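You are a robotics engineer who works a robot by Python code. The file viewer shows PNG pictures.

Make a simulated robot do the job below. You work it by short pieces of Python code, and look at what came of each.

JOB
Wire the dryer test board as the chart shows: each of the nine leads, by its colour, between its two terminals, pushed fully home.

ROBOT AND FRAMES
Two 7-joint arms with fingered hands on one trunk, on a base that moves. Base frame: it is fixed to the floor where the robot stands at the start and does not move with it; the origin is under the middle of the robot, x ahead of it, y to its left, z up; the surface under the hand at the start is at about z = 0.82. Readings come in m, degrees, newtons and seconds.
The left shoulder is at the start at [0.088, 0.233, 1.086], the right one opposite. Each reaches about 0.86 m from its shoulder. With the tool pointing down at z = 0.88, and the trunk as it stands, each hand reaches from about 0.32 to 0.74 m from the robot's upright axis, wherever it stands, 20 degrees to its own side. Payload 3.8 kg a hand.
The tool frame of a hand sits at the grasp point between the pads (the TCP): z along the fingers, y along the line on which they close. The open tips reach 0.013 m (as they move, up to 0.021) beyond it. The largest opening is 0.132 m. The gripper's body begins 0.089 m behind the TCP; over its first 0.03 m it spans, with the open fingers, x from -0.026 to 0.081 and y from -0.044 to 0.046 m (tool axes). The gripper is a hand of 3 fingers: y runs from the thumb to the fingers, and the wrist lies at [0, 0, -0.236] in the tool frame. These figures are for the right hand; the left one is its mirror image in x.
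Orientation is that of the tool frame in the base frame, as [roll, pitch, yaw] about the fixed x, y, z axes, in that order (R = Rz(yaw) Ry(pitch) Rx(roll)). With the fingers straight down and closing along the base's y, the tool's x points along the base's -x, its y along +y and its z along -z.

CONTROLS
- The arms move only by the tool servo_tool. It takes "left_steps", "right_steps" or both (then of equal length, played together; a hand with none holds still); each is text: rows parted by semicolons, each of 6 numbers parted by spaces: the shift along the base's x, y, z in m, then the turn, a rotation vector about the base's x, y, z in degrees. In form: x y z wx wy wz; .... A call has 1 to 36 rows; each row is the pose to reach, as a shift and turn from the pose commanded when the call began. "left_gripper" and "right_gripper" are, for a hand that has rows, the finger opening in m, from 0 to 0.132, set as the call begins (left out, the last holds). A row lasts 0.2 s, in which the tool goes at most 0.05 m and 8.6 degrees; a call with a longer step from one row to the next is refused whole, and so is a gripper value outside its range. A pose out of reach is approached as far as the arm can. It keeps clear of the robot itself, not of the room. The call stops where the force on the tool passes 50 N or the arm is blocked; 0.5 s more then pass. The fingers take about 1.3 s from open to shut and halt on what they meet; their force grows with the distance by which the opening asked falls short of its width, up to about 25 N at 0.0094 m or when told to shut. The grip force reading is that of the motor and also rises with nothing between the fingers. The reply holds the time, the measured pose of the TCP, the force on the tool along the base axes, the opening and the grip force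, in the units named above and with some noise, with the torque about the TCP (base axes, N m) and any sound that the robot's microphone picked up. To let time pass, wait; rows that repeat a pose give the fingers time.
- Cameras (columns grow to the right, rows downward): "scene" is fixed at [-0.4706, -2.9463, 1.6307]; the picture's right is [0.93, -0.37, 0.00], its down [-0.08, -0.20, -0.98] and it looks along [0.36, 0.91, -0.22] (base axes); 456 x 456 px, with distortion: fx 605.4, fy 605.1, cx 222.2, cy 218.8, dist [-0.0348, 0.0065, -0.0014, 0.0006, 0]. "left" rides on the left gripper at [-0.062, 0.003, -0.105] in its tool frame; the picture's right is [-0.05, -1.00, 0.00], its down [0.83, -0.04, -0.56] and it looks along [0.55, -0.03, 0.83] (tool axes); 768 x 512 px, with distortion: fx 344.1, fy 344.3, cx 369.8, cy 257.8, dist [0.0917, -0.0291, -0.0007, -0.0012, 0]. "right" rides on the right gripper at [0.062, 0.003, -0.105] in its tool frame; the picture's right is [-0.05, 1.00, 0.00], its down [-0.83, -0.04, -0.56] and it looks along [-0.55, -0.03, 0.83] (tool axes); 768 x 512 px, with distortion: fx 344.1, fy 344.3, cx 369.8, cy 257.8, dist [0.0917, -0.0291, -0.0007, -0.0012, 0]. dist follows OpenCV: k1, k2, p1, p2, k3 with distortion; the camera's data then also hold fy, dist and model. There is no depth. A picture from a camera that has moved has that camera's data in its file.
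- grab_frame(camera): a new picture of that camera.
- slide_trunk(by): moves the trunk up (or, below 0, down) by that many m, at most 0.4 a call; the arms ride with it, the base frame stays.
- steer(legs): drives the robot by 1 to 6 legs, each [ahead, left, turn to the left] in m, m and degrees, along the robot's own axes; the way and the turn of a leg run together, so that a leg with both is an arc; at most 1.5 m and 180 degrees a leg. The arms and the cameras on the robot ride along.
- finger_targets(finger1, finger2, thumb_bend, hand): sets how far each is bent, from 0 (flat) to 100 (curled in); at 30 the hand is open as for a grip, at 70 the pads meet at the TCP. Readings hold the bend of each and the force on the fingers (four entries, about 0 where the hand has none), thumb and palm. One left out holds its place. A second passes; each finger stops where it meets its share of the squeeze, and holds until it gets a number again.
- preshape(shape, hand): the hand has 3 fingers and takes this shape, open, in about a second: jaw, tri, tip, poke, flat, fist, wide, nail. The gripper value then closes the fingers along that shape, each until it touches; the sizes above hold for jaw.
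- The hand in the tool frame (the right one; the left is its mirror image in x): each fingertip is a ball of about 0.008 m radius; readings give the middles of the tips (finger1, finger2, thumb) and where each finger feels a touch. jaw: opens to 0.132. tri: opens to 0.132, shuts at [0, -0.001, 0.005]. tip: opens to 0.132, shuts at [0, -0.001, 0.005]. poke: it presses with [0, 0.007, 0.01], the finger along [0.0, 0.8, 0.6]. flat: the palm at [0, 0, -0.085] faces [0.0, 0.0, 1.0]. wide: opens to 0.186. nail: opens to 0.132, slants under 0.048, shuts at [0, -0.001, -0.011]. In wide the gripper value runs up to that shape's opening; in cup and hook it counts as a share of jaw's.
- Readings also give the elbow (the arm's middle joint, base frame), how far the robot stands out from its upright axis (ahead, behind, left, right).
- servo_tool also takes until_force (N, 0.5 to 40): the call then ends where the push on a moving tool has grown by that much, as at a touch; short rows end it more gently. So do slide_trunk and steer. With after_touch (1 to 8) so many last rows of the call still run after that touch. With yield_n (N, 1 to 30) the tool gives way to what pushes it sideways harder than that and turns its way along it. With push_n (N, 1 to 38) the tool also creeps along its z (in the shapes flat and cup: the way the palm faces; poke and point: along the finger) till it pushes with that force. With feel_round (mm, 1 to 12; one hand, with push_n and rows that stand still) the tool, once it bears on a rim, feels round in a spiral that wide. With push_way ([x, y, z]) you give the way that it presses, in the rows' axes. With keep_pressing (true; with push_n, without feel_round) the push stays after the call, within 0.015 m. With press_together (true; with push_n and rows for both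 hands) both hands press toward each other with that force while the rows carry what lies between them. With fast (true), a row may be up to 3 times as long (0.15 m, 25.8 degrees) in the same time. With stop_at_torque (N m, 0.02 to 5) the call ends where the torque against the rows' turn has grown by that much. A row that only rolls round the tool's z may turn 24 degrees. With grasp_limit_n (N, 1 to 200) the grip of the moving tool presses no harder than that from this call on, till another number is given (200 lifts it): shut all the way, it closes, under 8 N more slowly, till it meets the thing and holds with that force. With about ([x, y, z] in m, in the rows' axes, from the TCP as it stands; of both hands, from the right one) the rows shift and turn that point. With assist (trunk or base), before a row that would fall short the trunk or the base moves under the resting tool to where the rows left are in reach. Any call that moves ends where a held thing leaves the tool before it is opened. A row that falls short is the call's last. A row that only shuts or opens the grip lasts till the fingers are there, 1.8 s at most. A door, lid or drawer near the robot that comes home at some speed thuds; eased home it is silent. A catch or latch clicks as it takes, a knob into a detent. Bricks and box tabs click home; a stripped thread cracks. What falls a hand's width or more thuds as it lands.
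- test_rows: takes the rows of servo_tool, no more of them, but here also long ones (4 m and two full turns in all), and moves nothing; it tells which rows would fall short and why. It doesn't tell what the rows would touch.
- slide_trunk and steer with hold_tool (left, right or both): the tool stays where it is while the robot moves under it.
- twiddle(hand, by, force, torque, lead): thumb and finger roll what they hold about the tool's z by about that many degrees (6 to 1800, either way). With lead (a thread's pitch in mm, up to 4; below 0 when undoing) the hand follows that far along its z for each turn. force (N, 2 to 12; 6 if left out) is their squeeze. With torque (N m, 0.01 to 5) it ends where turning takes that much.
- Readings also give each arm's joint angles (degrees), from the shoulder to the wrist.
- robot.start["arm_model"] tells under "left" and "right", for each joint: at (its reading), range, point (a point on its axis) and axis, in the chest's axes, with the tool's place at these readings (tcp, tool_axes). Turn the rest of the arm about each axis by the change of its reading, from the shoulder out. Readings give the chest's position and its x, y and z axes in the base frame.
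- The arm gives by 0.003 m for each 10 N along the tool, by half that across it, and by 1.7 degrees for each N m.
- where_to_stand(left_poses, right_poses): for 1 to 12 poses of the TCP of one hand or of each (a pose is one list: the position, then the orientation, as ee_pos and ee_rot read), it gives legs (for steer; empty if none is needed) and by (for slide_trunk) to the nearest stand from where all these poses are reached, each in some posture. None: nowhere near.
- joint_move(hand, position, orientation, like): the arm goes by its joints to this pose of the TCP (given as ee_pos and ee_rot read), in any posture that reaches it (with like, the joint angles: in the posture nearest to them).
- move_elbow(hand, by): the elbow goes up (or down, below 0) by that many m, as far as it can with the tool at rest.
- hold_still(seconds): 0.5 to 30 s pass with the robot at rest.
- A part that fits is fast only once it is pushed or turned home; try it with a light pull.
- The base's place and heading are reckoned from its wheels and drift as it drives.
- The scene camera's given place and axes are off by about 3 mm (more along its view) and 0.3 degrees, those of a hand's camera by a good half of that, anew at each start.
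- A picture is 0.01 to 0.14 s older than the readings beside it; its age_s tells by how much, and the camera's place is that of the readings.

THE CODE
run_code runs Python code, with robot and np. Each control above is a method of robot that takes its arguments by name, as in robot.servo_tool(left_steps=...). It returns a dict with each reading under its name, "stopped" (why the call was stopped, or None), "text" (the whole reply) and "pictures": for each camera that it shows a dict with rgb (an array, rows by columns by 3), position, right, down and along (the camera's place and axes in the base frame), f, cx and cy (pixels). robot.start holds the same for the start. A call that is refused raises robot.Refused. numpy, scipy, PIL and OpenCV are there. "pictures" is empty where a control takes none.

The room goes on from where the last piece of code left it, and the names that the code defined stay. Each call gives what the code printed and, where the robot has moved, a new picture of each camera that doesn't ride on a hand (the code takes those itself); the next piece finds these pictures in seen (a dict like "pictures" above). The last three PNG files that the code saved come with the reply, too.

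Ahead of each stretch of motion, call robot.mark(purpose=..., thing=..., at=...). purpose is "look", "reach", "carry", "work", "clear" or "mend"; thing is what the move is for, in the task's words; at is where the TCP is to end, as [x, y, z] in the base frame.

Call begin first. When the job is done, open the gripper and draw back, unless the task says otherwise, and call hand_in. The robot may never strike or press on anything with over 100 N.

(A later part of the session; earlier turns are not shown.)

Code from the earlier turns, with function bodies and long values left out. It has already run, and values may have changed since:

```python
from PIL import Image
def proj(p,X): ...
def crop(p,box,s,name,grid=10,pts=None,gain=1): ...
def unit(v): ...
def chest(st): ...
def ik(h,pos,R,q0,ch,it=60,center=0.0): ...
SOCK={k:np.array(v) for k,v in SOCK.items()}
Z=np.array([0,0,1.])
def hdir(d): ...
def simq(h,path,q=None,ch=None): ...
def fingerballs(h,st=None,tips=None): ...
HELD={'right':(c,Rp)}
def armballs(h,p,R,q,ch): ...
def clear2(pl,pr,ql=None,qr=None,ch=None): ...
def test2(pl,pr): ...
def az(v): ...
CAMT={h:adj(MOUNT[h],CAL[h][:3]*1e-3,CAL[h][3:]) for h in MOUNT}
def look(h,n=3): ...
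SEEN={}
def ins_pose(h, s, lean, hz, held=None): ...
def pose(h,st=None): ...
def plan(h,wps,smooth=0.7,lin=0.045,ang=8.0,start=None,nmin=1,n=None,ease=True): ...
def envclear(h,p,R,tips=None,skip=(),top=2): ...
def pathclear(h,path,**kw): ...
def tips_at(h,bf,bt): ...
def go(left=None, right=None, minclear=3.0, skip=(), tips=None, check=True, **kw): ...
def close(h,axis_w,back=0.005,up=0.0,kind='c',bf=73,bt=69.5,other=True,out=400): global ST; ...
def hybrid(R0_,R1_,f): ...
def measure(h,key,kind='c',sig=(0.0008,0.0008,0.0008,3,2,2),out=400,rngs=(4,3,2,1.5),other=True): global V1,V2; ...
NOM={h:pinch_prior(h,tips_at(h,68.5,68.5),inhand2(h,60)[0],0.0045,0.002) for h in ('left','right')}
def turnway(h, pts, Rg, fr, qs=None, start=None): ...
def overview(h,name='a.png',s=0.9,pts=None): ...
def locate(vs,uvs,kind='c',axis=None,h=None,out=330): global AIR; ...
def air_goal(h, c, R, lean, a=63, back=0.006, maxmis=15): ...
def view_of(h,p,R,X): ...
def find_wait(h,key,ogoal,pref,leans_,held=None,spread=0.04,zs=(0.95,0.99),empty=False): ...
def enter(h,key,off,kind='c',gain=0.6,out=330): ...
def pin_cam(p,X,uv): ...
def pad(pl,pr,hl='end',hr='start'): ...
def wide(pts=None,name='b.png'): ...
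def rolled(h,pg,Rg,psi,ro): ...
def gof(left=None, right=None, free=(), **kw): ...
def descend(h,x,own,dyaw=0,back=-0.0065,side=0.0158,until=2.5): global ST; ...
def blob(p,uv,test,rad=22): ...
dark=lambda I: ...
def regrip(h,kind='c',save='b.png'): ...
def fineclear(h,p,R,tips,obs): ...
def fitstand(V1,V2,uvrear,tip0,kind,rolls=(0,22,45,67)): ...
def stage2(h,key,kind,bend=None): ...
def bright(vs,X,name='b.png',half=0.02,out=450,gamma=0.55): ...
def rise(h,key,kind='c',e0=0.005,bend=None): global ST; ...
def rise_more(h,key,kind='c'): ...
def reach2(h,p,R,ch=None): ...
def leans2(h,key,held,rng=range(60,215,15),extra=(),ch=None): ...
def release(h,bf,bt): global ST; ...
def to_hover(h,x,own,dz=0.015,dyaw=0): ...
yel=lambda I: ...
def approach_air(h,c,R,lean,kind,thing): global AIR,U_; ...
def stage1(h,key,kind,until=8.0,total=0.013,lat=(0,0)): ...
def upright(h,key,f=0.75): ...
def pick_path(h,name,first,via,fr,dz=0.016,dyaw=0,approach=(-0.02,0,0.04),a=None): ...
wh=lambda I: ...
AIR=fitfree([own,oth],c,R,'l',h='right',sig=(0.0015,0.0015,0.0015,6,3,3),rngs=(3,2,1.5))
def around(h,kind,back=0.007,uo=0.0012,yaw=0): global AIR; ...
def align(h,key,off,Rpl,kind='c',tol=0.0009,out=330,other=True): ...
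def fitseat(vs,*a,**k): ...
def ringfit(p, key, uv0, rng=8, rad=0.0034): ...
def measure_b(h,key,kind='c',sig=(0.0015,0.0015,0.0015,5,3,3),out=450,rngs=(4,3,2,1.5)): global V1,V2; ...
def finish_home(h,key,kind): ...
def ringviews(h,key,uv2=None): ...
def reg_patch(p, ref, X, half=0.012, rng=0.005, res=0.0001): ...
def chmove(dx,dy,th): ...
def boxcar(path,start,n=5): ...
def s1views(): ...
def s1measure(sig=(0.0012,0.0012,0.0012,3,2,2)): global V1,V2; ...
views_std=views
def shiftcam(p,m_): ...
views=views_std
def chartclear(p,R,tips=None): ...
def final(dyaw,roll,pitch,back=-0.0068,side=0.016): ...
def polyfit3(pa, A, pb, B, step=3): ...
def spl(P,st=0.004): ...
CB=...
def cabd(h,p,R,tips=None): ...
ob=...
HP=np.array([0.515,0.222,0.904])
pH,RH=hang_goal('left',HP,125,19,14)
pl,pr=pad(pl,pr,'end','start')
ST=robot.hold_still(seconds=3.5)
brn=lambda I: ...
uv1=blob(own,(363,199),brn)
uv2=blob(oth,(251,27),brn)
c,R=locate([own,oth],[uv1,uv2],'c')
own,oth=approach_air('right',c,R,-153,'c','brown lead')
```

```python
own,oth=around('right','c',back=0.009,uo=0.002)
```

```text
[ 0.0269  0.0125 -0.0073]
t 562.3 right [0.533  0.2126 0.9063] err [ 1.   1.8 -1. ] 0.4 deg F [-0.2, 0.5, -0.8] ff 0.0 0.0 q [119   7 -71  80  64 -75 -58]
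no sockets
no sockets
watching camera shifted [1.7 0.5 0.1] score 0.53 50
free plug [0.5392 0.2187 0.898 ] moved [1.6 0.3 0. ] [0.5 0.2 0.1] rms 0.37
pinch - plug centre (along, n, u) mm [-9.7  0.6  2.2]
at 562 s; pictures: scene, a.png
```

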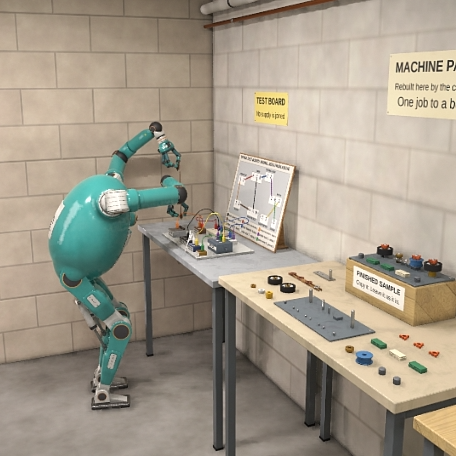

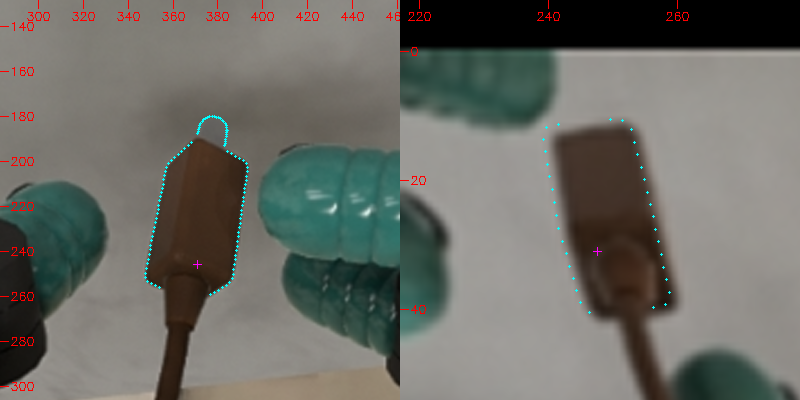

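```python
close('right',AIR[1][:,0],back=0.0085,up=0.001,kind='c',other=False)
regrip('left','c')
for l in (-140,-150,-160,-170):
    p,R=ins_pose('right',SOCK['H2'],l,-0.0055,HELD['right']);b=reach2('right',p,R)
    print('H2',l,'margin',None if b is None else round(b[0]),[x for x in envclear('right',p,R,tips_at('right',70,69),top=4) if x[1]=='coil'],fineclear('right',p,R,tips_at('right',70,69),ob),'open',fineclear('right',p,R,tips_at('right',65,62),ob),cabd('right',p,R))
for l in (90,95,100,105,110):
    p,R=ins_pose('left',SOCK['L2'],l,-0.0055,HELD['left']);b=reach2('left',p,R)
    print('L2',l,'margin',None if b is None else (round(b[0]),b[1].round()),cabd('left',p,R))
```

```text
right tips mm [[11.6, 16.0, -10.0], [-11.8, 8.2, 4.1], [-0.1, -12.9, 5.3]] bend [70.0, 71.0, 69.0] ff [0.0, 13.2, 0.1, 0.1, 13.2, 0.0] gap 0.0196 F [0.2, 0.5, 0.3]
no sockets
no sockets
right held: d [-1.1 -0.6  2.4] [8.1 0.9 0.1] rms 0.25 balls [[-7.5, -11.6, 0.1], [-7.4, 12.3, -3.3]] axis [-0.01   0.119 -0.993]
finger clearance ([11.3, 11.8, 11.7], 92)
left held: d [ 0.4 -0.1 -0.3] [ 1.3 -3.6 -1.9] rms 0.36 balls [[-10.0, 12.6, 5.9], [-9.5, -12.3, 3.4]] axis [ 0.04   0.285 -0.958]
finger clearance ([8.6, 14.3, 13.8], 64)
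H2 -140 margin 23 [(1.5, 'coil', 'thnail')] {'H1': (11.2, 'f2')} open {'H1': (11.3, 'f2')} {'orange': (8, 'th'), 'black': (75, 'cam')}
H2 -150 margin 23 [(1.5, 'coil', 'thnail')] {'H1': (9.8, 'f2')} open {'H1': (8.2, 'f2')} {'orange': (12, 'th'), 'black': (92, 'cam')}
H2 -160 margin 24 [(1.6, 'coil', 'thnail')] {'H1': (7.5, 'f2')} open {'H1': (5.4, 'f2')} {'orange': (13, 'f2'), 'black': (106, 'th')}
H2 -170 margin 26 [(2.1, 'coil', 'thnail')] {'H1': (5.2, 'f2')} open {'H1': (2.0, 'f2')} {'orange': (10, 'f2'), 'black': (106, 'th')}
L2 90 margin (19, array([  81.,   55.,  -48.,  125., -101.,   65.,   75.])) {'orange': (1, 'cam'), 'black': (30, 'f2')}
L2 95 margin (17, array([  81.,   55.,  -49.,  127., -106.,   65.,   83.])) {'orange': (5, 'cam'), 'black': (29, 'f2')}
L2 100 margin (14, array([  82.,   55.,  -50.,  130., -111.,   67.,   92.])) {'orange': (11, 'cam'), 'black': (28, 'f2')}
L2 105 margin (12, array([  82.,   54.,  -51.,  132., -116.,   69.,  100.])) {'orange': (16, 'palm'), 'black': (27, 'f2')}
L2 110 margin (10, array([  82.,   53.,  -51.,  134., -120.,   72.,  108.])) {'orange': (22, 'palm'), 'black': (26, 'f2')}
at 564 s; pictures: scene, a.png, b.png
```

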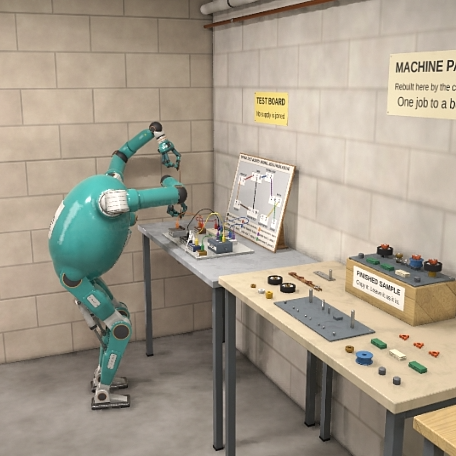

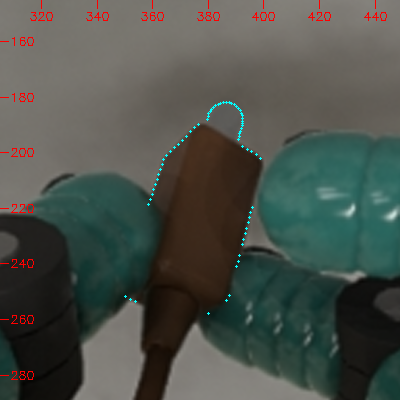

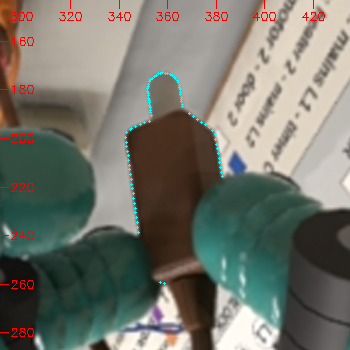

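```python
CB['yellow']=spl([[0.4613,-0.265,0.893],[0.475,-0.272,0.915],[0.50,-0.287,0.95],[0.515,-0.30,0.985],[0.545,-0.32,1.0],[0.57,-0.337,0.965],[0.574,-0.34,0.917]])
ph,Rh=ins_pose('left',SOCK['L2'],98,0.007)
for pref,ls in (((0.44,-0.20),[-115,-100,-130]),((0.42,-0.17),[-135,-150,-120])):
    pw,Rw=find_wait('right','L2',(ph,Rh),pref,ls,zs=(0.96,0.99),spread=0.025)
    cam=pw+Rw@CAMT['right']['position'];d=unit(SOCK['L2']-cam);print(pw,cam,d,cabd('right',pw,Rw))
    # how near the sight line passes to the other plugs and cables
    T=cam+np.linspace(0,1,200)[:,None]*(SOCK['L2']+0.003*Z-cam)
    print({k:round(np.linalg.norm(T[:,None]-P[None],axis=2).min()*1e3) for k,P in dict(CB,L1=SOCK['L1']+np.linspace(0,0.035,8)[:,None]*Z,N=SOCK['N']+np.linspace(0,0.06,12)[:,None]*Z).items()})
```

```text
wait [ 0.44 -0.2   0.99] -115 sees True [376. 170.] margin 19 clear 0.140 apart 0.18
[ 0.4391 -0.2063  1.0214] [ 0.4291 -0.306   1.092 ] [ 0.1116  0.6824 -0.7224] {'orange': (202, 'thnail'), 'black': (98, 'thnail'), 'yellow': (104, 'th')}
{'orange': 141, 'black': 7, 'yellow': 101, 'L1': 8, 'N': 18}
wait [ 0.445 -0.17   0.99 ] -120 sees True [393. 147.] margin 17 clear 0.115 apart 0.16
[ 0.4435 -0.1762  1.0214] [ 0.4249 -0.2747  1.092 ] [ 0.1329  0.624  -0.7701] {'orange': (174, 'thnail'), 'black': (75, 'thnail'), 'yellow': (121, 'cam')}
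{'orange': 140, 'black': 9, 'yellow': 114, 'L1': 11, 'N': 24}
at 564 s; pictures: none, as the robot has not moved
```

```python
ch=chest(ST);qo=ik('left',ph,Rh,[82,55,-50,128,-108,66,88],ch,30,0.1)[0];A_=armballs('left',ph,Rh,qo,ch)
OBS=dict(CB,L1=SOCK['L1']+np.linspace(0,0.035,8)[:,None]*Z,N=SOCK['N']+np.linspace(0,0.06,12)[:,None]*Z);res=[]
for l in (-90,-105,-120,-135,-150):
    for x_ in (0.38,0.40,0.42,0.44):
        for y_ in (-0.14,-0.17,-0.20,-0.23):
            for z_ in (0.92,0.95,0.98):
                p,R=ins_pose('right',np.array([x_,y_,z_]),l,0);uv=view_of('right',p,R,SOCK['L2']+0.008*Z)
                if not(60<uv[0]<700 and 30<uv[1]<172):continue
                cam=p+R@CAMT['right']['position'];T=cam+np.linspace(0,1,150)[:,None]*(SOCK['L2']+0.003*Z-cam)
                s_=min(np.linalg.norm(T[:,None]-OBS[k][None],axis=2).min() for k in ('L1','black','N'))
                if s_<0.015:continue
                q,e,mg,P=ik('right',p,R,[118,40,-60,120,80,-80,-70],ch,25,0.15)
                if e>1e-3:continue
                cl=min(np.linalg.norm(a-b)-r1-r2 for a,r1 in A_ for b,r2 in armballs('right',p,R,q,ch))
                res.append((round(mg),l,x_,y_,z_,uv.round(),round(s_*1e3),round(cl,3),round(np.linalg.norm(cam-SOCK['L2']),2),q.round()))
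res.sort(key=lambda t:-t[0])
for t in res[:14]:print(t)
```

```text
(10, -135, 0.44, -0.14, 0.98, array([405., 129.]), 17, np.float64(0.085), np.float64(0.28), array([108.,  76., -51., 134.,  99., -78., -91.]))
(9, -105, 0.38, -0.14, 0.98, array([284.,  75.]), 17, np.float64(0.093), np.float64(0.29), array([  98.,   79.,  -39.,  135.,  114.,  -78., -124.]))
(8, -120, 0.4, -0.17, 0.98, array([337., 147.]), 16, np.float64(0.112), np.float64(0.3), array([  98.,   86.,  -40.,  136.,  111.,  -76., -114.]))
(8, -135, 0.44, -0.14, 0.95, array([397., 157.]), 16, np.float64(0.069), np.float64(0.26), array([105.,  76., -53., 136.,  94., -75., -90.]))
(7, -105, 0.38, -0.14, 0.95, array([268., 101.]), 17, np.float64(0.077), np.float64(0.26), array([  95.,   80.,  -42.,  137.,  110.,  -74., -125.]))
(7, -120, 0.4, -0.14, 0.98, array([332., 113.]), 18, np.float64(0.089), np.float64(0.29), array([ 103.,   79.,  -44.,  137.,  107.,  -76., -107.]))
(7, -135, 0.42, -0.14, 0.98, array([379., 132.]), 20, np.float64(0.086), np.float64(0.28), array([108.,  77., -49., 137., 100., -78., -89.]))
(7, -135, 0.42, -0.17, 0.98, array([388., 163.]), 17, np.float64(0.11), np.float64(0.3), array([104.,  84., -46., 137., 103., -77., -95.]))
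(7, -150, 0.44, -0.14, 0.98, array([426., 133.]), 22, np.float64(0.085), np.float64(0.28), array([114.,  74., -55., 137.,  94., -81., -70.]))
(7, -150, 0.44, -0.17, 0.98, array([441., 164.]), 19, np.float64(0.109), np.float64(0.29), array([110.,  80., -52., 137.,  96., -80., -76.]))
(6, -120, 0.38, -0.2, 0.98, array([319., 171.]), 17, np.float64(0.141), np.float64(0.33), array([  91.,   95.,  -34.,  138.,  116.,  -73., -121.]))
(5, -105, 0.38, -0.14, 0.92, array([249., 131.]), 17, np.float64(0.066), np.float64(0.24), array([  92.,   80.,  -45.,  139.,  105.,  -71., -125.]))
(5, -120, 0.38, -0.17, 0.98, array([313., 143.]), 19, np.float64(0.116), np.float64(0.31), array([  97.,   88.,  -38.,  139.,  112.,  -75., -112.]))
(5, -120, 0.4, -0.14, 0.95, array([320., 140.]), 18, np.float64(0.071), np.float64(0.26), array([  99.,   80.,  -46.,  139.,  102.,  -73., -107.]))
at 564 s; pictures: none, as the robot has not moved
```

```python
res=[]
for l in (-115,-125,-135,-150,-165):
    for x_ in (0.44,0.455,0.47,0.485):
        for y_ in (-0.11,-0.13,-0.15,-0.17):
            for z_ in (0.98,1.0,1.02):
                p,R=ins_pose('right',np.array([x_,y_,z_]),l,0);uv=view_of('right',p,R,SOCK['L2']+0.008*Z)
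                if not(60<uv[0]<700 and 30<uv[1]<172):continue
                cam=p+R@CAMT['right']['position'];T=cam+np.linspace(0,1,150)[:,None]*(SOCK['L2']+0.003*Z-cam)
                s_=[np.linalg.norm(T[:,None]-OBS[k][None],axis=2).min() for k in ('L1','black')]
                if s_[0]<0.0125 or s_[1]<0.011:continue
                q,e,mg,P=ik('right',p,R,[118,40,-60,120,80,-80,-70],ch,25,0.15)
                if e>1e-3:continue
                cl=min(np.linalg.norm(a-b)-r1-r2 for a,r1 in A_ for b,r2 in armballs('right',p,R,q,ch))
                res.append((round(mg),l,x_,y_,z_,uv.round(),np.round(np.array(s_)*1e3),round(cl,3),round(np.linalg.norm(cam-SOCK['L2']),2),cabd('right',p,R)['black']))
res.sort(key=lambda t:-t[0])
for t in res[:16]:print(t)
```

```text
(24, -115, 0.455, -0.11, 1.02, array([417.,  46.]), array([18., 11.]), np.float64(0.068), np.float64(0.29), (68, 'thnail'))
(23, -125, 0.47, -0.11, 1.02, array([444.,  49.]), array([19., 12.]), np.float64(0.067), np.float64(0.29), (59, 'thnail'))
(23, -135, 0.485, -0.11, 1.02, array([474.,  43.]), array([20., 14.]), np.float64(0.067), np.float64(0.29), (51, 'thnail'))
(23, -135, 0.485, -0.13, 1.02, array([475.,  74.]), array([17., 11.]), np.float64(0.084), np.float64(0.3), (56, 'thnail'))
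(21, -115, 0.44, -0.11, 1.02, array([395.,  42.]), array([19., 14.]), np.float64(0.071), np.float64(0.3), (78, 'thnail'))
(21, -115, 0.44, -0.13, 1.02, array([392.,  71.]), array([17., 12.]), np.float64(0.088), np.float64(0.31), (80, 'thnail'))
(21, -125, 0.47, -0.11, 1.0, array([440.,  66.]), array([18., 11.]), np.float64(0.058), np.float64(0.28), (43, 'thnail'))
(21, -135, 0.485, -0.11, 1.0, array([471.,  60.]), array([19., 13.]), np.float64(0.058), np.float64(0.27), (34, 'thnail'))
(20, -125, 0.455, -0.11, 1.02, array([422.,  49.]), array([20., 15.]), np.float64(0.068), np.float64(0.29), (68, 'thnail'))
(20, -125, 0.455, -0.13, 1.02, array([422.,  79.]), array([17., 13.]), np.float64(0.086), np.float64(0.3), (71, 'thnail'))
(20, -135, 0.47, -0.11, 1.02, array([451.,  47.]), array([21., 16.]), np.float64(0.067), np.float64(0.29), (59, 'thnail'))
(20, -135, 0.47, -0.13, 1.02, array([453.,  77.]), array([18., 14.]), np.float64(0.084), np.float64(0.3), (63, 'thnail'))
(20, -135, 0.47, -0.15, 1.02, array([455., 103.]), array([16., 12.]), np.float64(0.102), np.float64(0.31), (72, 'thnail'))
(20, -135, 0.485, -0.11, 0.98, array([468.,  78.]), array([17., 12.]), np.float64(0.052), np.float64(0.26), (19, 'thnail'))
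(20, -150, 0.485, -0.11, 1.02, array([483.,  31.]), array([23., 20.]), np.float64(0.066), np.float64(0.29), (52, 'thnail'))
(20, -150, 0.485, -0.13, 1.02, array([491.,  61.]), array([21., 17.]), np.float64(0.084), np.float64(0.3), (58, 'thnail'))
at 564 s; pictures: none, as the robot has not moved
```

```python
pw,Rw=ins_pose('right',np.array([0.462,-0.142,1.012]),-135,0)
p0,Rq=pose('right');p1,R1_=pose('left')
Wr=[(p0+[-0.008,-0.008,0.04],Rq),(np.array([0.495,0.14,1.02]),hybrid(Rq,Rw,0.3)),(np.array([0.468,0.02,1.05]),hybrid(Rq,Rw,0.7)),(pw,Rw)]
pr=plan('right',Wr,smooth=0.7)
Wl=turnway('left',[np.array([0.51,0.24,1.165]),np.array([0.475,0.13,1.11]),np.array([0.455,0.0,1.04]),ph+[-0.002,0.012,0.085],ph+[0,0,0.03],ph],Rh,[0.2,0.55,0.85,1,1,1])
pl=plan('left',Wl,smooth=0.6)
print(len(pl),len(pr))
pl=[pose('left')]*3+pl
pl,pr=pad(pl,pr,'end','end')
print(simq('left',pl),simq('right',pr),clear2(pl,pr),pathclear('right',pr),pathclear('left',pl));print([round(float(np.linalg.norm(a[0]-b[0])),2) for a,b in zip(pl,pr)]);print(test2(pl,pr))
for h,P in (('left',pl),('right',pr)):print(h,[min(v[0] for v in cabd(h,p,R).values()) for p,R in P])
```

```text
14 12
{'q': array([  99.,   63.,  -68.,  130., -104.,   52.,   94.]), 'err': np.float64(0.0), 'margin': 11, 'endm': 14, 'dq': 7, 'elbow': array([0.45, 0.37, 1.08])} {'q': array([115.,  75., -54., 127., 103., -79., -96.]), 'err': np.float64(0.0), 'margin': 17, 'endm': 17, 'dq': 8, 'elbow': array([ 0.28, -0.49,  1.17])} [0.095 0.108 0.124 0.123 0.12  0.124 0.13  0.132 0.135 0.126 0.105 0.081 0.068 0.084 0.088 0.091 0.092] (82.6, 'plugH1', 'cam', 0) (19.7, 'plugL1', 'f2nail', 16)
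[0.26, 0.23, 0.22, 0.2, 0.19, 0.18, 0.17, 0.17, 0.18, 0.17, 0.15, 0.12, 0.11, 0.13, 0.15, 0.16, 0.16]
every row is in reach
left [294, 294, 294, 273, 237, 202, 169, 139, 114, 94, 77, 67, 53, 21, 4, 3, 4]
right [59, 78, 92, 81, 72, 71, 77, 80, 60, 59, 64, 66, 66, 66, 66, 66, 66]
at 564 s; pictures: scene
```

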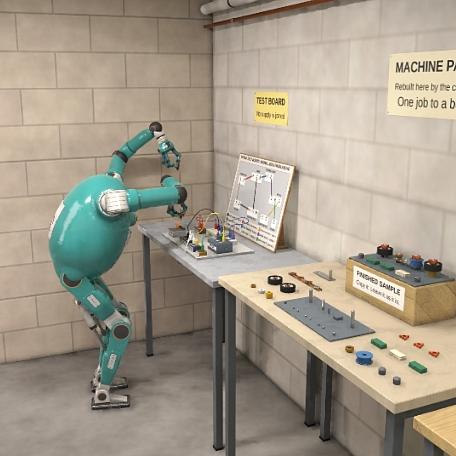

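```python
Wl=turnway('left',[np.array([0.51,0.24,1.155]),np.array([0.475,0.135,1.085]),np.array([0.452,0.01,1.005]),ph+[-0.005,0.018,0.055],ph+[0,0,0.022],ph],Rh,[0.22,0.6,0.9,1,1,1])
pl=[pose('left')]*3+plan('left',Wl,smooth=0.6)
pl,pr=pad(pl,pr,'end','end')
s_=simq('left',pl);print(s_,clear2(pl,pr).min(),[round(float(np.linalg.norm(a[0]-b[0])),2) for a,b in zip(pl,pr)],[min(v[0] for v in cabd('left',p,R).values()) for p,R in pl]);t_=test2(pl,pr);print(t_);assert 'every row' in t_
robot.mark(purpose='carry',thing='brown lead',at=[float(v) for v in ph])
go(pl,pr)
off,Rpl=measure('left','L2','c',sig=(0.0015,0.0015,0.002,5,4,4),rngs=(6,4,3,2,1.5))
wide(np.array([SOCK['L2'],SOCK['H2'],SOCK['L1']]))
```

```text
{'q': array([  98.,   63.,  -68.,  130., -104.,   52.,   94.]), 'err': np.float64(0.0), 'margin': 7, 'endm': 14, 'dq': 7, 'elbow': array([0.45, 0.37, 1.08])} 0.091 [0.26, 0.23, 0.22, 0.2, 0.18, 0.17, 0.17, 0.17, 0.18, 0.17, 0.16, 0.14, 0.13, 0.15, 0.16, 0.16, 0.16] [294, 294, 294, 269, 229, 189, 151, 115, 86, 61, 47, 39, 24, 4, 3, 4, 4]
every row is in reach
t 567.2 left [ 0.4622 -0.0747  0.8951] err [-0.9  0.5 -1.5] 0.4 deg F [-0.6, -0.4, -0.5] ff 8.2 8.1 q [ 110   65  -82  130 -103   42   97]
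t 567.2 right [ 0.4599 -0.1478  1.0428] err [ 0.9 -0.2 -0.6] 0.3 deg F [-0.3, -0.4, -0.2] ff 14.2 14.1 q [105  70 -40 126  99 -88 -94]
left held: d [-1.2 -1.2  1.3] [-1.4  3.7  2.1] rms 0.54 balls [[-8.6, 14.0, 4.3], [-8.8, -10.8, 1.2]] axis [-0.001 -0.073 -0.997]
tip - socket mm [-0.68  1.04  5.68] tilt 4.2 sees socket [True, True] shift [ 0.2 -0.1 -0. ]
at 567 s; pictures: scene, a.png, b.png
```

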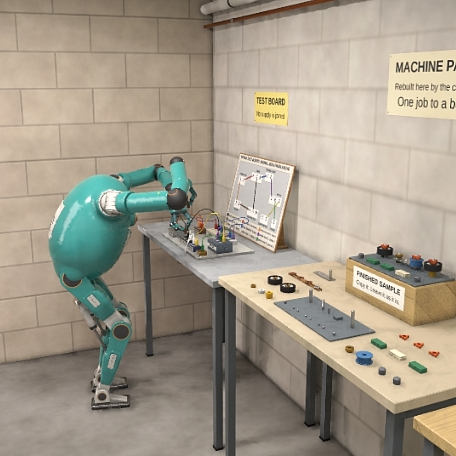

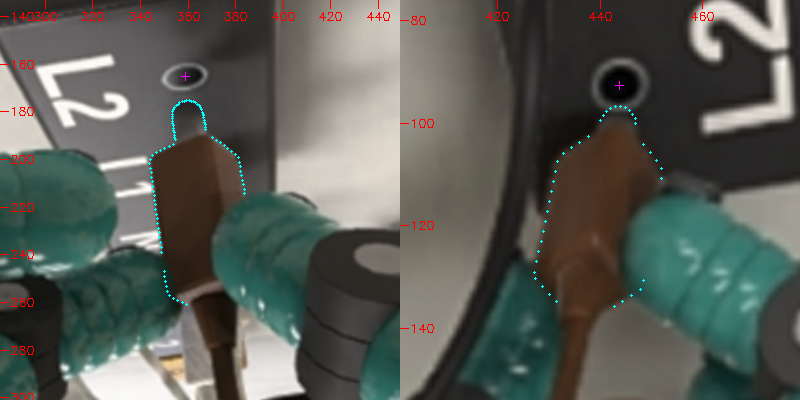

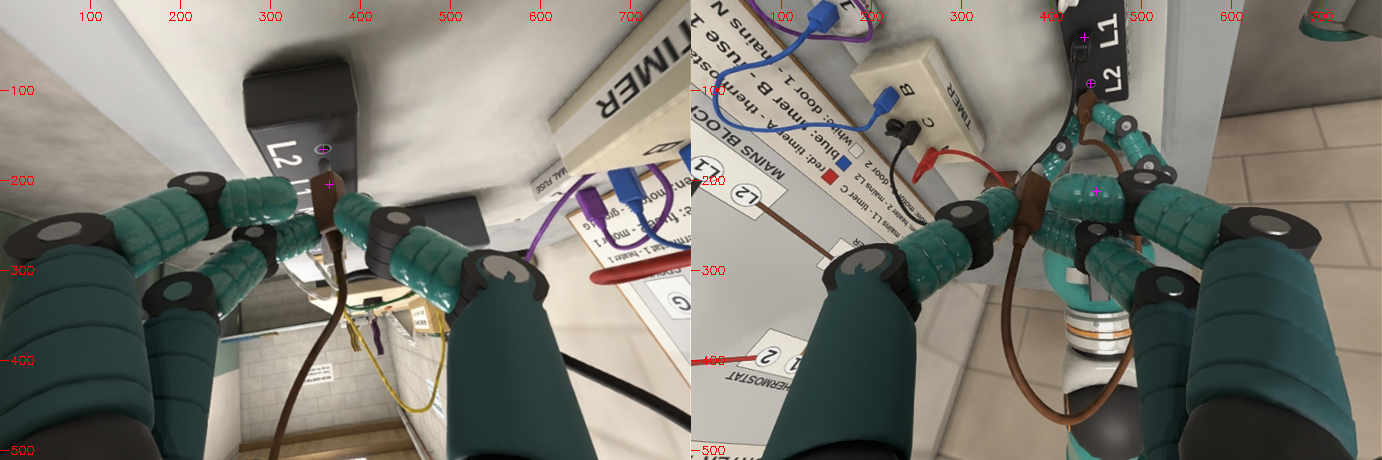

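```python
robot.mark(purpose='work',thing='brown lead',at=[float(v) for v in ph-0.0165*Z])
off,Rpl=align('left','L2',off,Rpl,'c',tol=0.0012,out=400)
```

```text
left held: d [ 0.5  0.6 -1. ] [-0.5 -1.3 -0.8] rms 0.51 balls [[-9.1, 13.2, 5.6], [-9.0, -11.6, 2.3]] axis [ 0.002  0.01  -1.   ]
tip - socket mm [1.71 1.31 3.09] tilt 0.6 sees socket [True, True] shift [ 0.3 -0.6 -0.4]
no sockets
left held: d [ 0.6  0.4 -0.7] [-0.7  0.1 -0.1] rms 0.60 balls [[-9.7, 12.7, 6.4], [-9.6, -12.0, 2.8]] axis [ 0.004  0.009 -1.   ]
tip - socket mm [-0.15 -0.45  2.09] tilt 0.6 sees socket [True, False] shift [ 0.6 -0.7 -0.3]
at 569 s; pictures: scene, a.png
```

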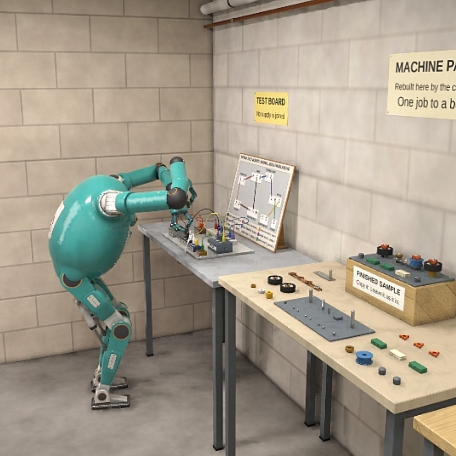

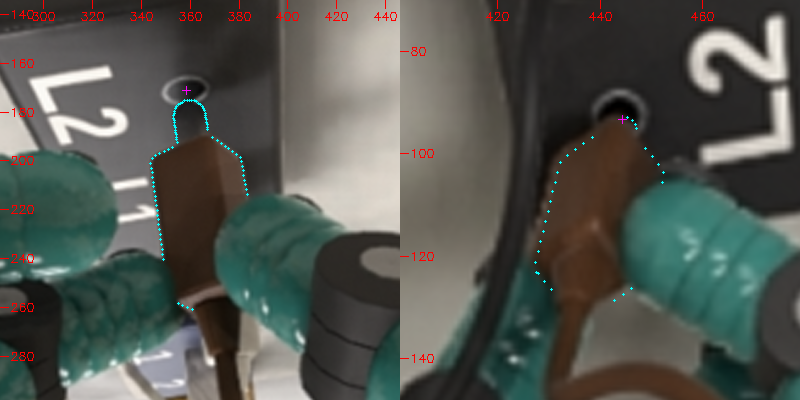

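```python
a,b=look('left',2),look('right',2)
MO={'left':pin_cam(a,SOCK['L2'],np.array([357.9,170.8]))['position']-a['position'],'right':pin_cam(b,SOCK['L2'],np.array([443.7,92.5]))['position']-b['position']}
def views_fix(h,n=2,key=None,reg=True):
    o='left' if h=='right' else 'right';vs=[]
    for k in (h,o):
        q=shiftcam(look(k,n),MO[k]);q['obs']={'fixed':1};SEEN[k]=q['tool'];vs.append(q)
    B=vs[0]['balls']+vs[1]['balls']
    for q in vs:q['balls']=B
    return tuple(vs)
views=views_fix
off,Rpl=measure('left','L2','c',out=400)
assert np.linalg.norm(off[:2])<0.0013
F=enter('left','L2',off,'c');print(F)
```

```text
cam shift [-0.8 -0.1  0.1]
cam shift [-0.5  0.6  0.2]
left held: d [-0.1 -0.   0. ] [-0.2 -0.4 -0.1] rms 0.59 balls [[-9.6, 12.7, 6.5], [-9.4, -12.1, 2.8]] axis [ 0.003  0.016 -1.   ]
tip - socket mm [-0.04 -0.33  2.24] tilt 0.9 sees socket [False, False] shift [ 0.1 -0.3 -0.1]
t 570.0 left [ 0.4636 -0.0776  0.8879] err [1.  1.  1.5] 0.3 deg F [-0.5, -0.6, 2.0] ff 8.7 8.8 q [ 113   63  -84  128 -103   45   98]
[-0.5 -0.6  2. ]
at 570 s; pictures: scene, a.png, b.png
```

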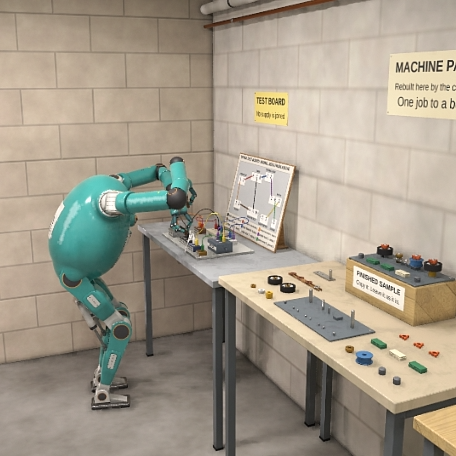

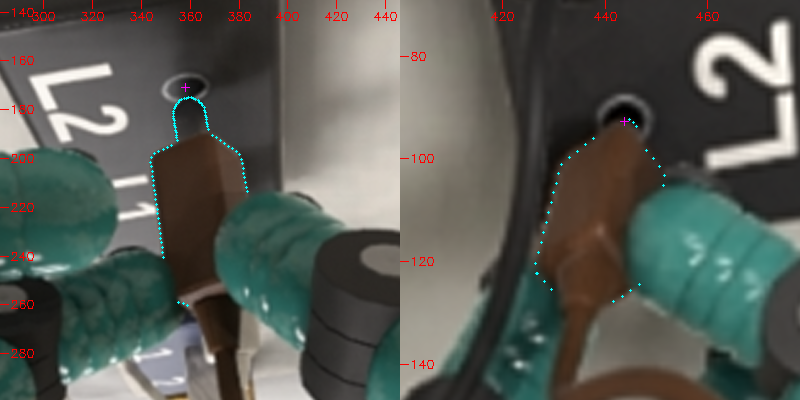

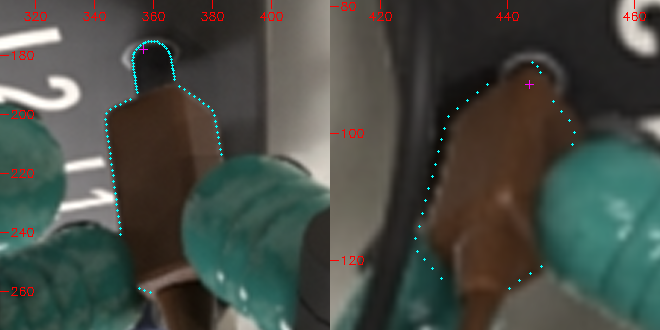

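```python
a=look('left',2);MO['left']=pin_cam(a,SOCK['L2'],np.array([358.4,179.8]))['position']-a['position']
e,c,R=stage1('left','L2','c',7.5,total=0.012)
```

```text
cam shift [-1.3  0.4 -0.7]
t 571.8 pressed 3.7 mm F [0.8, 0.5, 2.1] ff [0.1, 8.8, 0.0, 0.0, 9.3, 0.0] []
['fixed'] ['fixed'] kin depth [-0.7 -0.9 -6.7] True
L2 pin showing 4.4 mm axis [ 0.027  0.011 -1.   ] roll 118 xy [-0.1 -0. ] rms 0.57
at 572 s; pictures: scene, a.png
```

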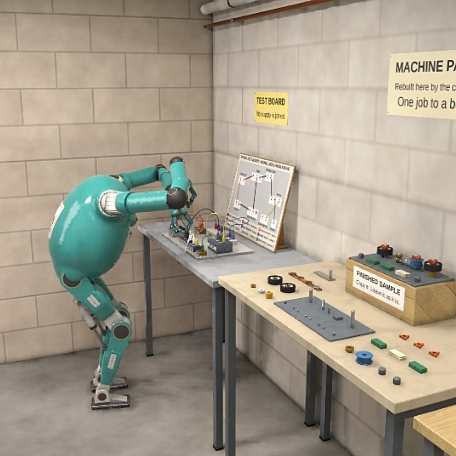

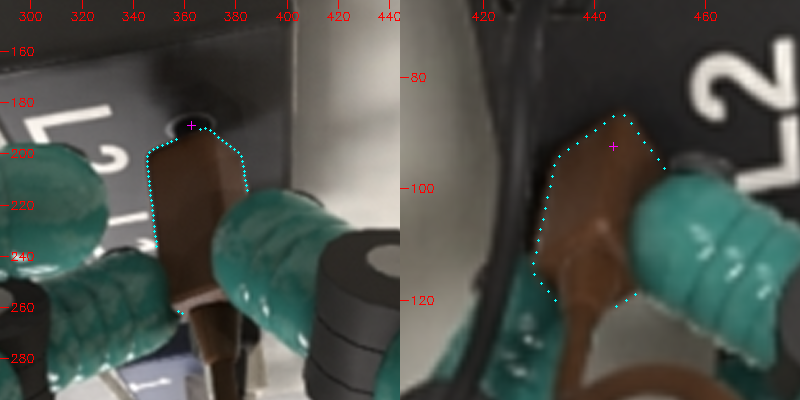

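```python
out=stage2('left','L2','c')
```

```text
after opening ff [0.1, 0.0, 0.0, 0.1, 0.1, 0.0] [69.0, 66.0, 62.0]
rise by [ 2.6 -2.  17. ] skew 12.5 -> 3.0
L2 pin showing 4.1 mm axis [ 0.02   0.037 -0.999] roll 118 xy [-0.2  0.2] rms 0.55
tips over the shoulder by [ 0.3  0.3 10.8]
at 574 s; pictures: scene, a.png
```

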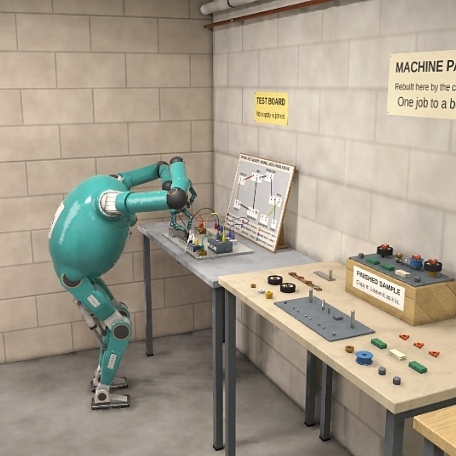

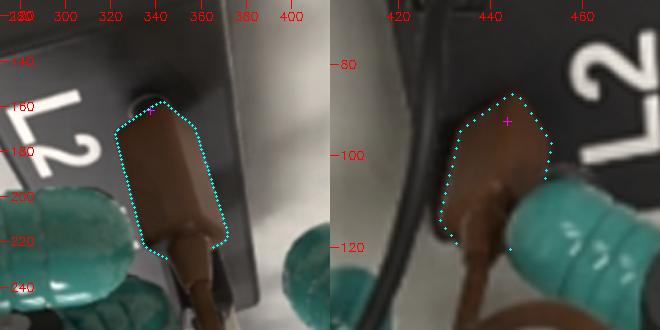

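```python
r=finish_home('left','L2','c')
V1,V2=views('left',2);wide(None,'b.png')
```

```text
t 577.5 pressed 6.5 mm F [1.0, 0.7, 4.6] ff [0.0, 6.4, 0.0, 0.1, 2.8, 0.1] ['heard: snap']
left tips mm [[-12.8, 18.4, -10.7], [11.7, 6.8, 4.9], [-0.5, -7.0, 4.6]] bend [69.0, 71.0, 71.0] ff [0.0, 6.4, 0.0, 0.1, 2.8, 0.1] gap 0.0167 F [1.0, 0.7, 4.6]
stopped in row 9 (left hand): the force on the tool changed by as much as was asked; the commanded pose now lies on the row's line, as far along as the tool got
L2 pin showing -0.2 mm axis [ 0.001  0.028 -1.   ] roll 119 xy [-1.3  0.4] rms 0.42
at 577 s; pictures: scene, a.png, b.png
```

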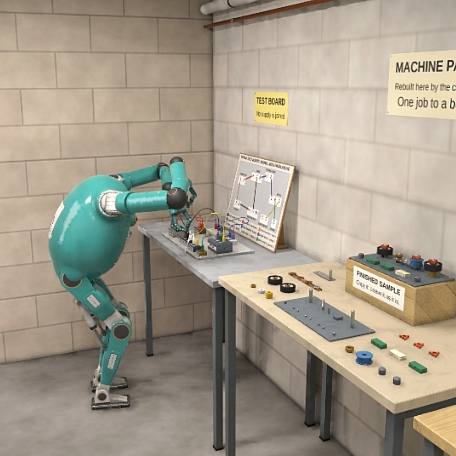

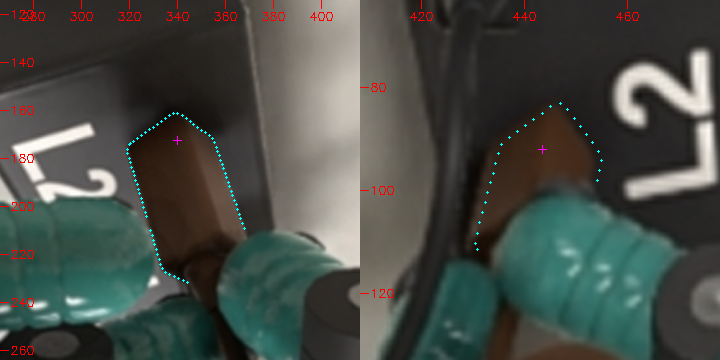

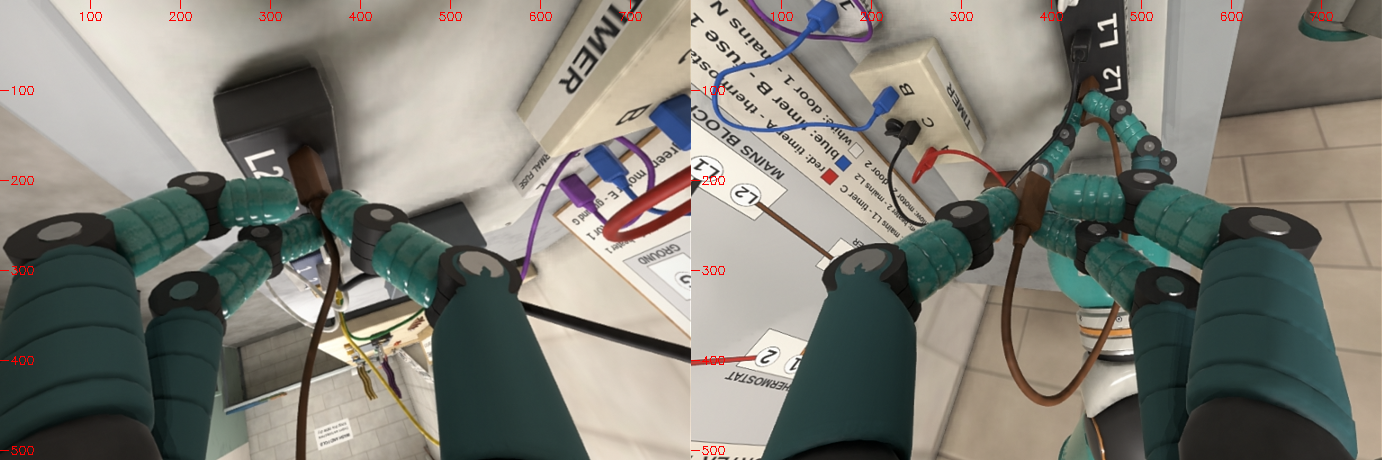

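```python
ph,Rh=ins_pose('right',SOCK['H2'],-157,0.007)
ch=chest(ST);qo=ik('right',ph,Rh,[120,30,-70,118,75,-85,-45],ch,30,0.1)[0];A_=armballs('right',ph,Rh,qo,ch);print(qo.round())
OB=[(ph-0.005*Z+Rh@c_,r_) for c_,r_ in fingerballs('right')]
OBS=dict(CB,H1=SOCK['H1']+np.linspace(0,0.035,8)[:,None]*Z);res=[]
for l in (30,45,60,75,90):
    for x_ in (0.50,0.53,0.56,0.59):
        for y_ in (0.04,0.07,0.10,0.13):
            for z_ in (0.98,1.01):
                p,R=ins_pose('left',np.array([x_,y_,z_]),l,0,NOM['left']);uv=view_of('left',p,R,SOCK['H2']+0.012*Z)
                if not(60<uv[0]<700 and 30<uv[1]<165):continue
                cam=p+R@CAMT['left']['position'];T=cam+np.linspace(0,1,200)[:,None]*(SOCK['H2']+0.002*Z-cam)
                s_=[np.linalg.norm(T[:,None]-OBS[k][None],axis=2).min() for k in ('H1','orange')]+[min(np.linalg.norm(T-b,axis=1).min()-r_ for b,r_ in OB)]
                if s_[0]<0.014 or s_[1]<0.012 or s_[2]<0.003:continue
                q,e,mg,P=ik('left',p,R,[110,80,-78,90,-45,85,0],ch,25,0.15)
                if e>1e-3:continue
                cl=min(np.linalg.norm(a-b)-r1-r2 for a,r1 in A_ for b,r2 in armballs('left',p,R,q,ch));d=unit(cam-SOCK['H2'])
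                res.append((round(mg),l,x_,y_,z_,uv.round(),np.round(np.array(s_)*1e3),round(cl,3),round(np.linalg.norm(cam-SOCK['H2']),2),round(az(d)),round(np.degrees(np.arcsin(d[2]))),cabd('left',p,R)['orange'][0]))
res.sort(key=lambda t:-min(t[6][0],t[6][1],t[6][2]*3)-0.2*t[0])
for t in res[:16]:print(t)
```

```text
[120.  34. -78. 121.  69. -81. -41.]
(19, 30, 0.53, 0.04, 0.98, array([314., 130.]), array([36., 39., 12.]), np.float64(0.051), np.float64(0.27), 11, 50, 43)
(24, 45, 0.56, 0.04, 0.98, array([281., 159.]), array([35., 38., 14.]), np.float64(0.073), np.float64(0.28), 17, 46, 59)
(38, 75, 0.59, 0.04, 0.98, array([185., 155.]), array([32., 33., 15.]), np.float64(0.096), np.float64(0.28), 30, 45, 64)
(27, 45, 0.53, 0.04, 0.98, array([291., 127.]), array([34., 36., 13.]), np.float64(0.051), np.float64(0.26), 20, 51, 43)
(32, 60, 0.56, 0.04, 0.98, array([248., 149.]), array([33., 34., 15.]), np.float64(0.072), np.float64(0.28), 26, 48, 57)
(16, 30, 0.56, 0.04, 0.98, array([313., 163.]), array([36., 40., 13.]), np.float64(0.073), np.float64(0.28), 9, 45, 58)
(21, 45, 0.56, 0.04, 1.01, array([278., 130.]), array([35., 37., 13.]), np.float64(0.082), np.float64(0.3), 17, 50, 80)
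(26, 60, 0.59, 0.04, 1.01, array([229., 145.]), array([34., 36., 14.]), np.float64(0.109), np.float64(0.32), 22, 48, 91)
(35, 60, 0.53, 0.04, 0.98, array([268., 118.]), array([32., 32., 13.]), np.float64(0.05), np.float64(0.26), 31, 52, 42)
(35, 75, 0.59, 0.04, 1.01, array([186., 123.]), array([32., 33., 14.]), np.float64(0.107), np.float64(0.31), 30, 49, 90)
(45, 90, 0.59, 0.04, 0.98, array([137., 123.]), array([30., 30., 13.]), np.float64(0.086), np.float64(0.27), 37, 48, 63)
(29, 45, 0.5, 0.04, 0.98, array([304.,  87.]), array([33., 33., 11.]), np.float64(0.023), np.float64(0.25), 25, 56, 34)
(29, 60, 0.56, 0.04, 1.01, array([246., 118.]), array([33., 34., 13.]), np.float64(0.081), np.float64(0.3), 26, 51, 79)
(13, 30, 0.56, 0.04, 1.01, array([308., 134.]), array([36., 40., 12.]), np.float64(0.082), np.float64(0.31), 9, 49, 80)
(18, 45, 0.59, 0.04, 1.01, array([269., 158.]), array([35., 38., 14.]), np.float64(0.11), np.float64(0.32), 15, 46, 90)
(42, 90, 0.59, 0.04, 1.01, array([141.,  89.]), array([30., 30., 12.]), np.float64(0.094), np.float64(0.3), 37, 52, 88)
at 577 s; pictures: none, as the robot has not moved
```

```python
pw,Rw=ins_pose('left',np.array([0.567,0.05,0.99]),60,0,NOM['left'])
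def paths():
    p0,Rq=pose('left');u=hdir(98)
    pl=plan('left',[(p0+0.022*u+0.025*Z,Rq),(np.array([0.462,-0.025,0.985]),hybrid(Rq,Rw,0.15)),(np.array([0.515,0.03,1.025]),hybrid(Rq,Rw,0.6)),(pw,Rw)],smooth=0.6)
    p1,R1_=pose('right')
    pr=plan('right',[(np.array([0.44,-0.10,1.07]),hybrid(R1_,Rh,0.5)),(np.array([0.435,-0.02,1.055]),Rh),(np.array([0.445,0.02,0.985]),Rh),(ph+[-0.006,-0.002,0.03],Rh),(ph,Rh)],smooth=0.6,lin=0.038)
    return pad(pl,[pose('right')]*3+pr,'end','end')
pl,pr=paths()
print(len(pl),simq('left',pl),simq('right',pr),clear2(pl,pr),pathclear('right',pr),pathclear('left',pl[1:]));print(test2(pl,pr))
for h,P in (('left',pl),('right',pr)):print(h,[min(v[0] for v in cabd(h,p,R).values()) for p,R in P])
```

```text
14 {'q': array([117.,  70., -72.,  87., -50.,  86.,   1.]), 'err': np.float64(0.0), 'margin': 11, 'endm': 29, 'dq': 19, 'elbow': array([0.44, 0.38, 1.17])} {'q': array([123.,  35., -80., 121.,  70., -78., -39.]), 'err': np.float64(0.0), 'margin': 16, 'endm': 23, 'dq': 14, 'elbow': array([ 0.4 , -0.3 ,  1.16])} [0.08  0.095 0.097 0.099 0.098 0.095 0.097 0.097 0.095 0.09  0.082 0.083 0.086 0.087] (8.5, 'plugH1', 'f2', 13) (44.8, 'plugL2', 'f2nail', 0)
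every row is in reach
left [14, 31, 39, 34, 37, 47, 55, 65, 71, 73, 73, 73, 73, 73]
right [68, 68, 68, 73, 87, 98, 107, 82, 55, 31, 16, 13, 11, 11]
at 577 s; pictures: scene
```

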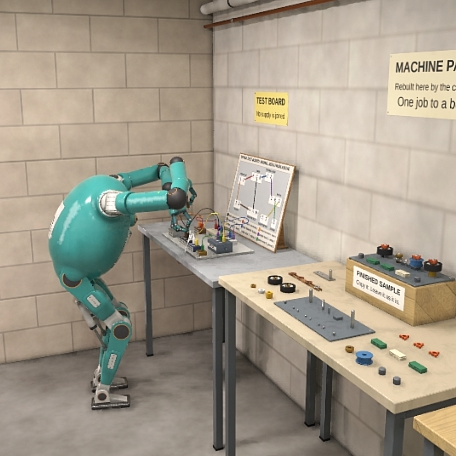

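```python
robot.mark(purpose='clear',thing='brown lead',at=[float(v) for v in pw])
release('left',63,64)
pl,pr=paths();views=views_std
robot.mark(purpose='carry',thing='brown lead',at=[float(v) for v in ph])
gof(pl,pr,free=('left',))
off,Rpl=measure('right','H2','c',sig=(0.0015,0.0015,0.002,5,4,4),rngs=(6,4,3,2,1.5))
wide(np.array([SOCK['L2'],SOCK['H2'],SOCK['H1']]))
```

```text
left tips mm [[-12.8, 18.4, -10.7], [11.7, 20.3, 4.4], [-0.3, -19.2, 4.0]] bend [69.0, 63.0, 63.0] ff [0.0, 0.0, 0.0, 0.0, 0.0, 0.0] gap 0.0269 F [-0.4, -0.2, -0.1]
t 582.2 left [0.5734 0.0565 1.0193] err [ 0.1 -0.6  1. ] 0.1 deg F [0.2, 0.3, -0.3] ff 0.0 0.1 q [116  69 -70  87 -51  87   1]
t 582.2 right [0.4663 0.0358 0.9047] err [ 0.5 -0.5 -0.7] 0.3 deg F [0.0, -0.3, 0.6] ff 14.2 14.4 q [114  33 -72 120  66 -87 -43]
no sockets
right held: d [-1.   0.4  1. ] [-0.1  0.4  2.4] rms 0.49 balls [[-7.1, -12.4, -1.1], [-6.9, 10.3, -2.7]] axis [ 0.02  -0.034 -0.999]
tip - socket mm [ 0.32 -1.38  8.52] tilt 2.3 sees socket [True, False] shift [ 0.2 -0.6  0.1]
at 582 s; pictures: scene, a.png, b.png
```

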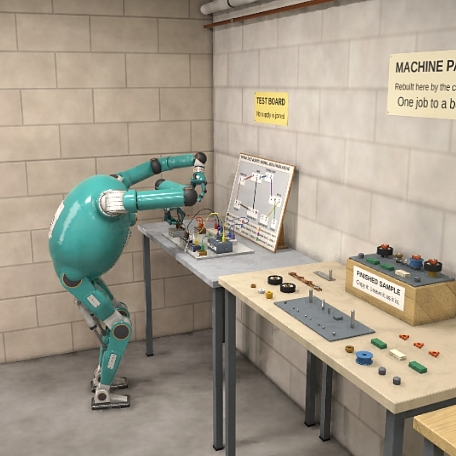

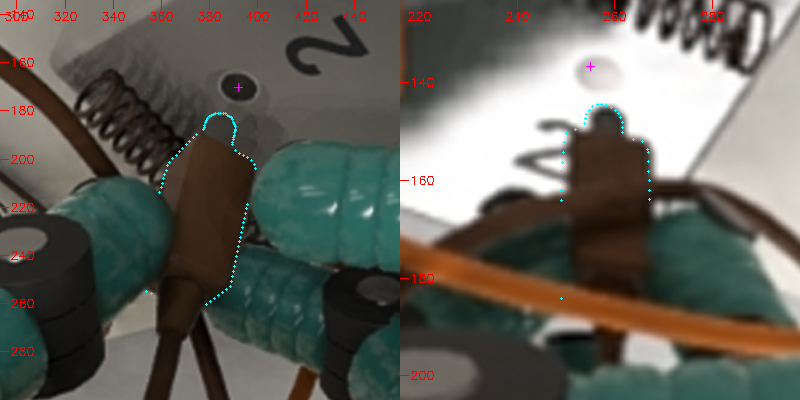

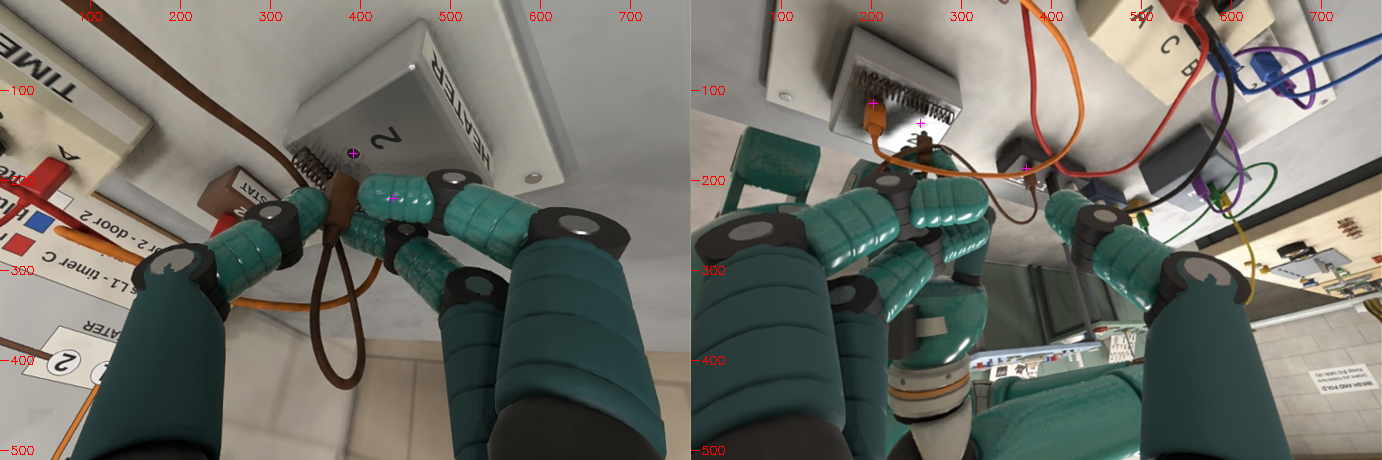

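```python
a,b=look('right',3),look('left',3)
MO={'right':pin_cam(a,SOCK['H2'],proj(V1,SOCK['H2']))['position']-a['position'],'left':pin_cam(b,SOCK['H2'],np.array([256.6,138.2]))['position']-b['position']}
views=views_fix
off,Rpl=measure('right','H2','c',sig=(0.001,0.001,0.001,3,3,3),rngs=(4,3,2,1.5))
def br(p):
    q=dict(p);q['rgb']=255*(np.clip(p['rgb'],0,255)/255)**0.65;return q
Image.fromarray(np.hstack([crop(br(V1),(200,60,460,440),1.9,None,grid=20)[:720],crop(br(V2),(190,110,400,270),4.5,None,grid=20)[:720]])).save('b.png')
```

```text
cam shift [1.  0.1 0.8]
cam shift [ 0.2  1.3 -0.7]
right held: d [ 0.6 -0.4 -0.6] [-0.5 -0.2  0.2] rms 0.46 balls [[-7.8, -12.0, -0.5], [-7.5, 10.7, -1.9]] axis [ 0.017 -0.039 -0.999]
tip - socket mm [ 0.73 -0.95  7.97] tilt 2.4 sees socket [False, False] shift [-0.1  0.2 -0.1]
at 582 s; pictures: a.png, b.png
```

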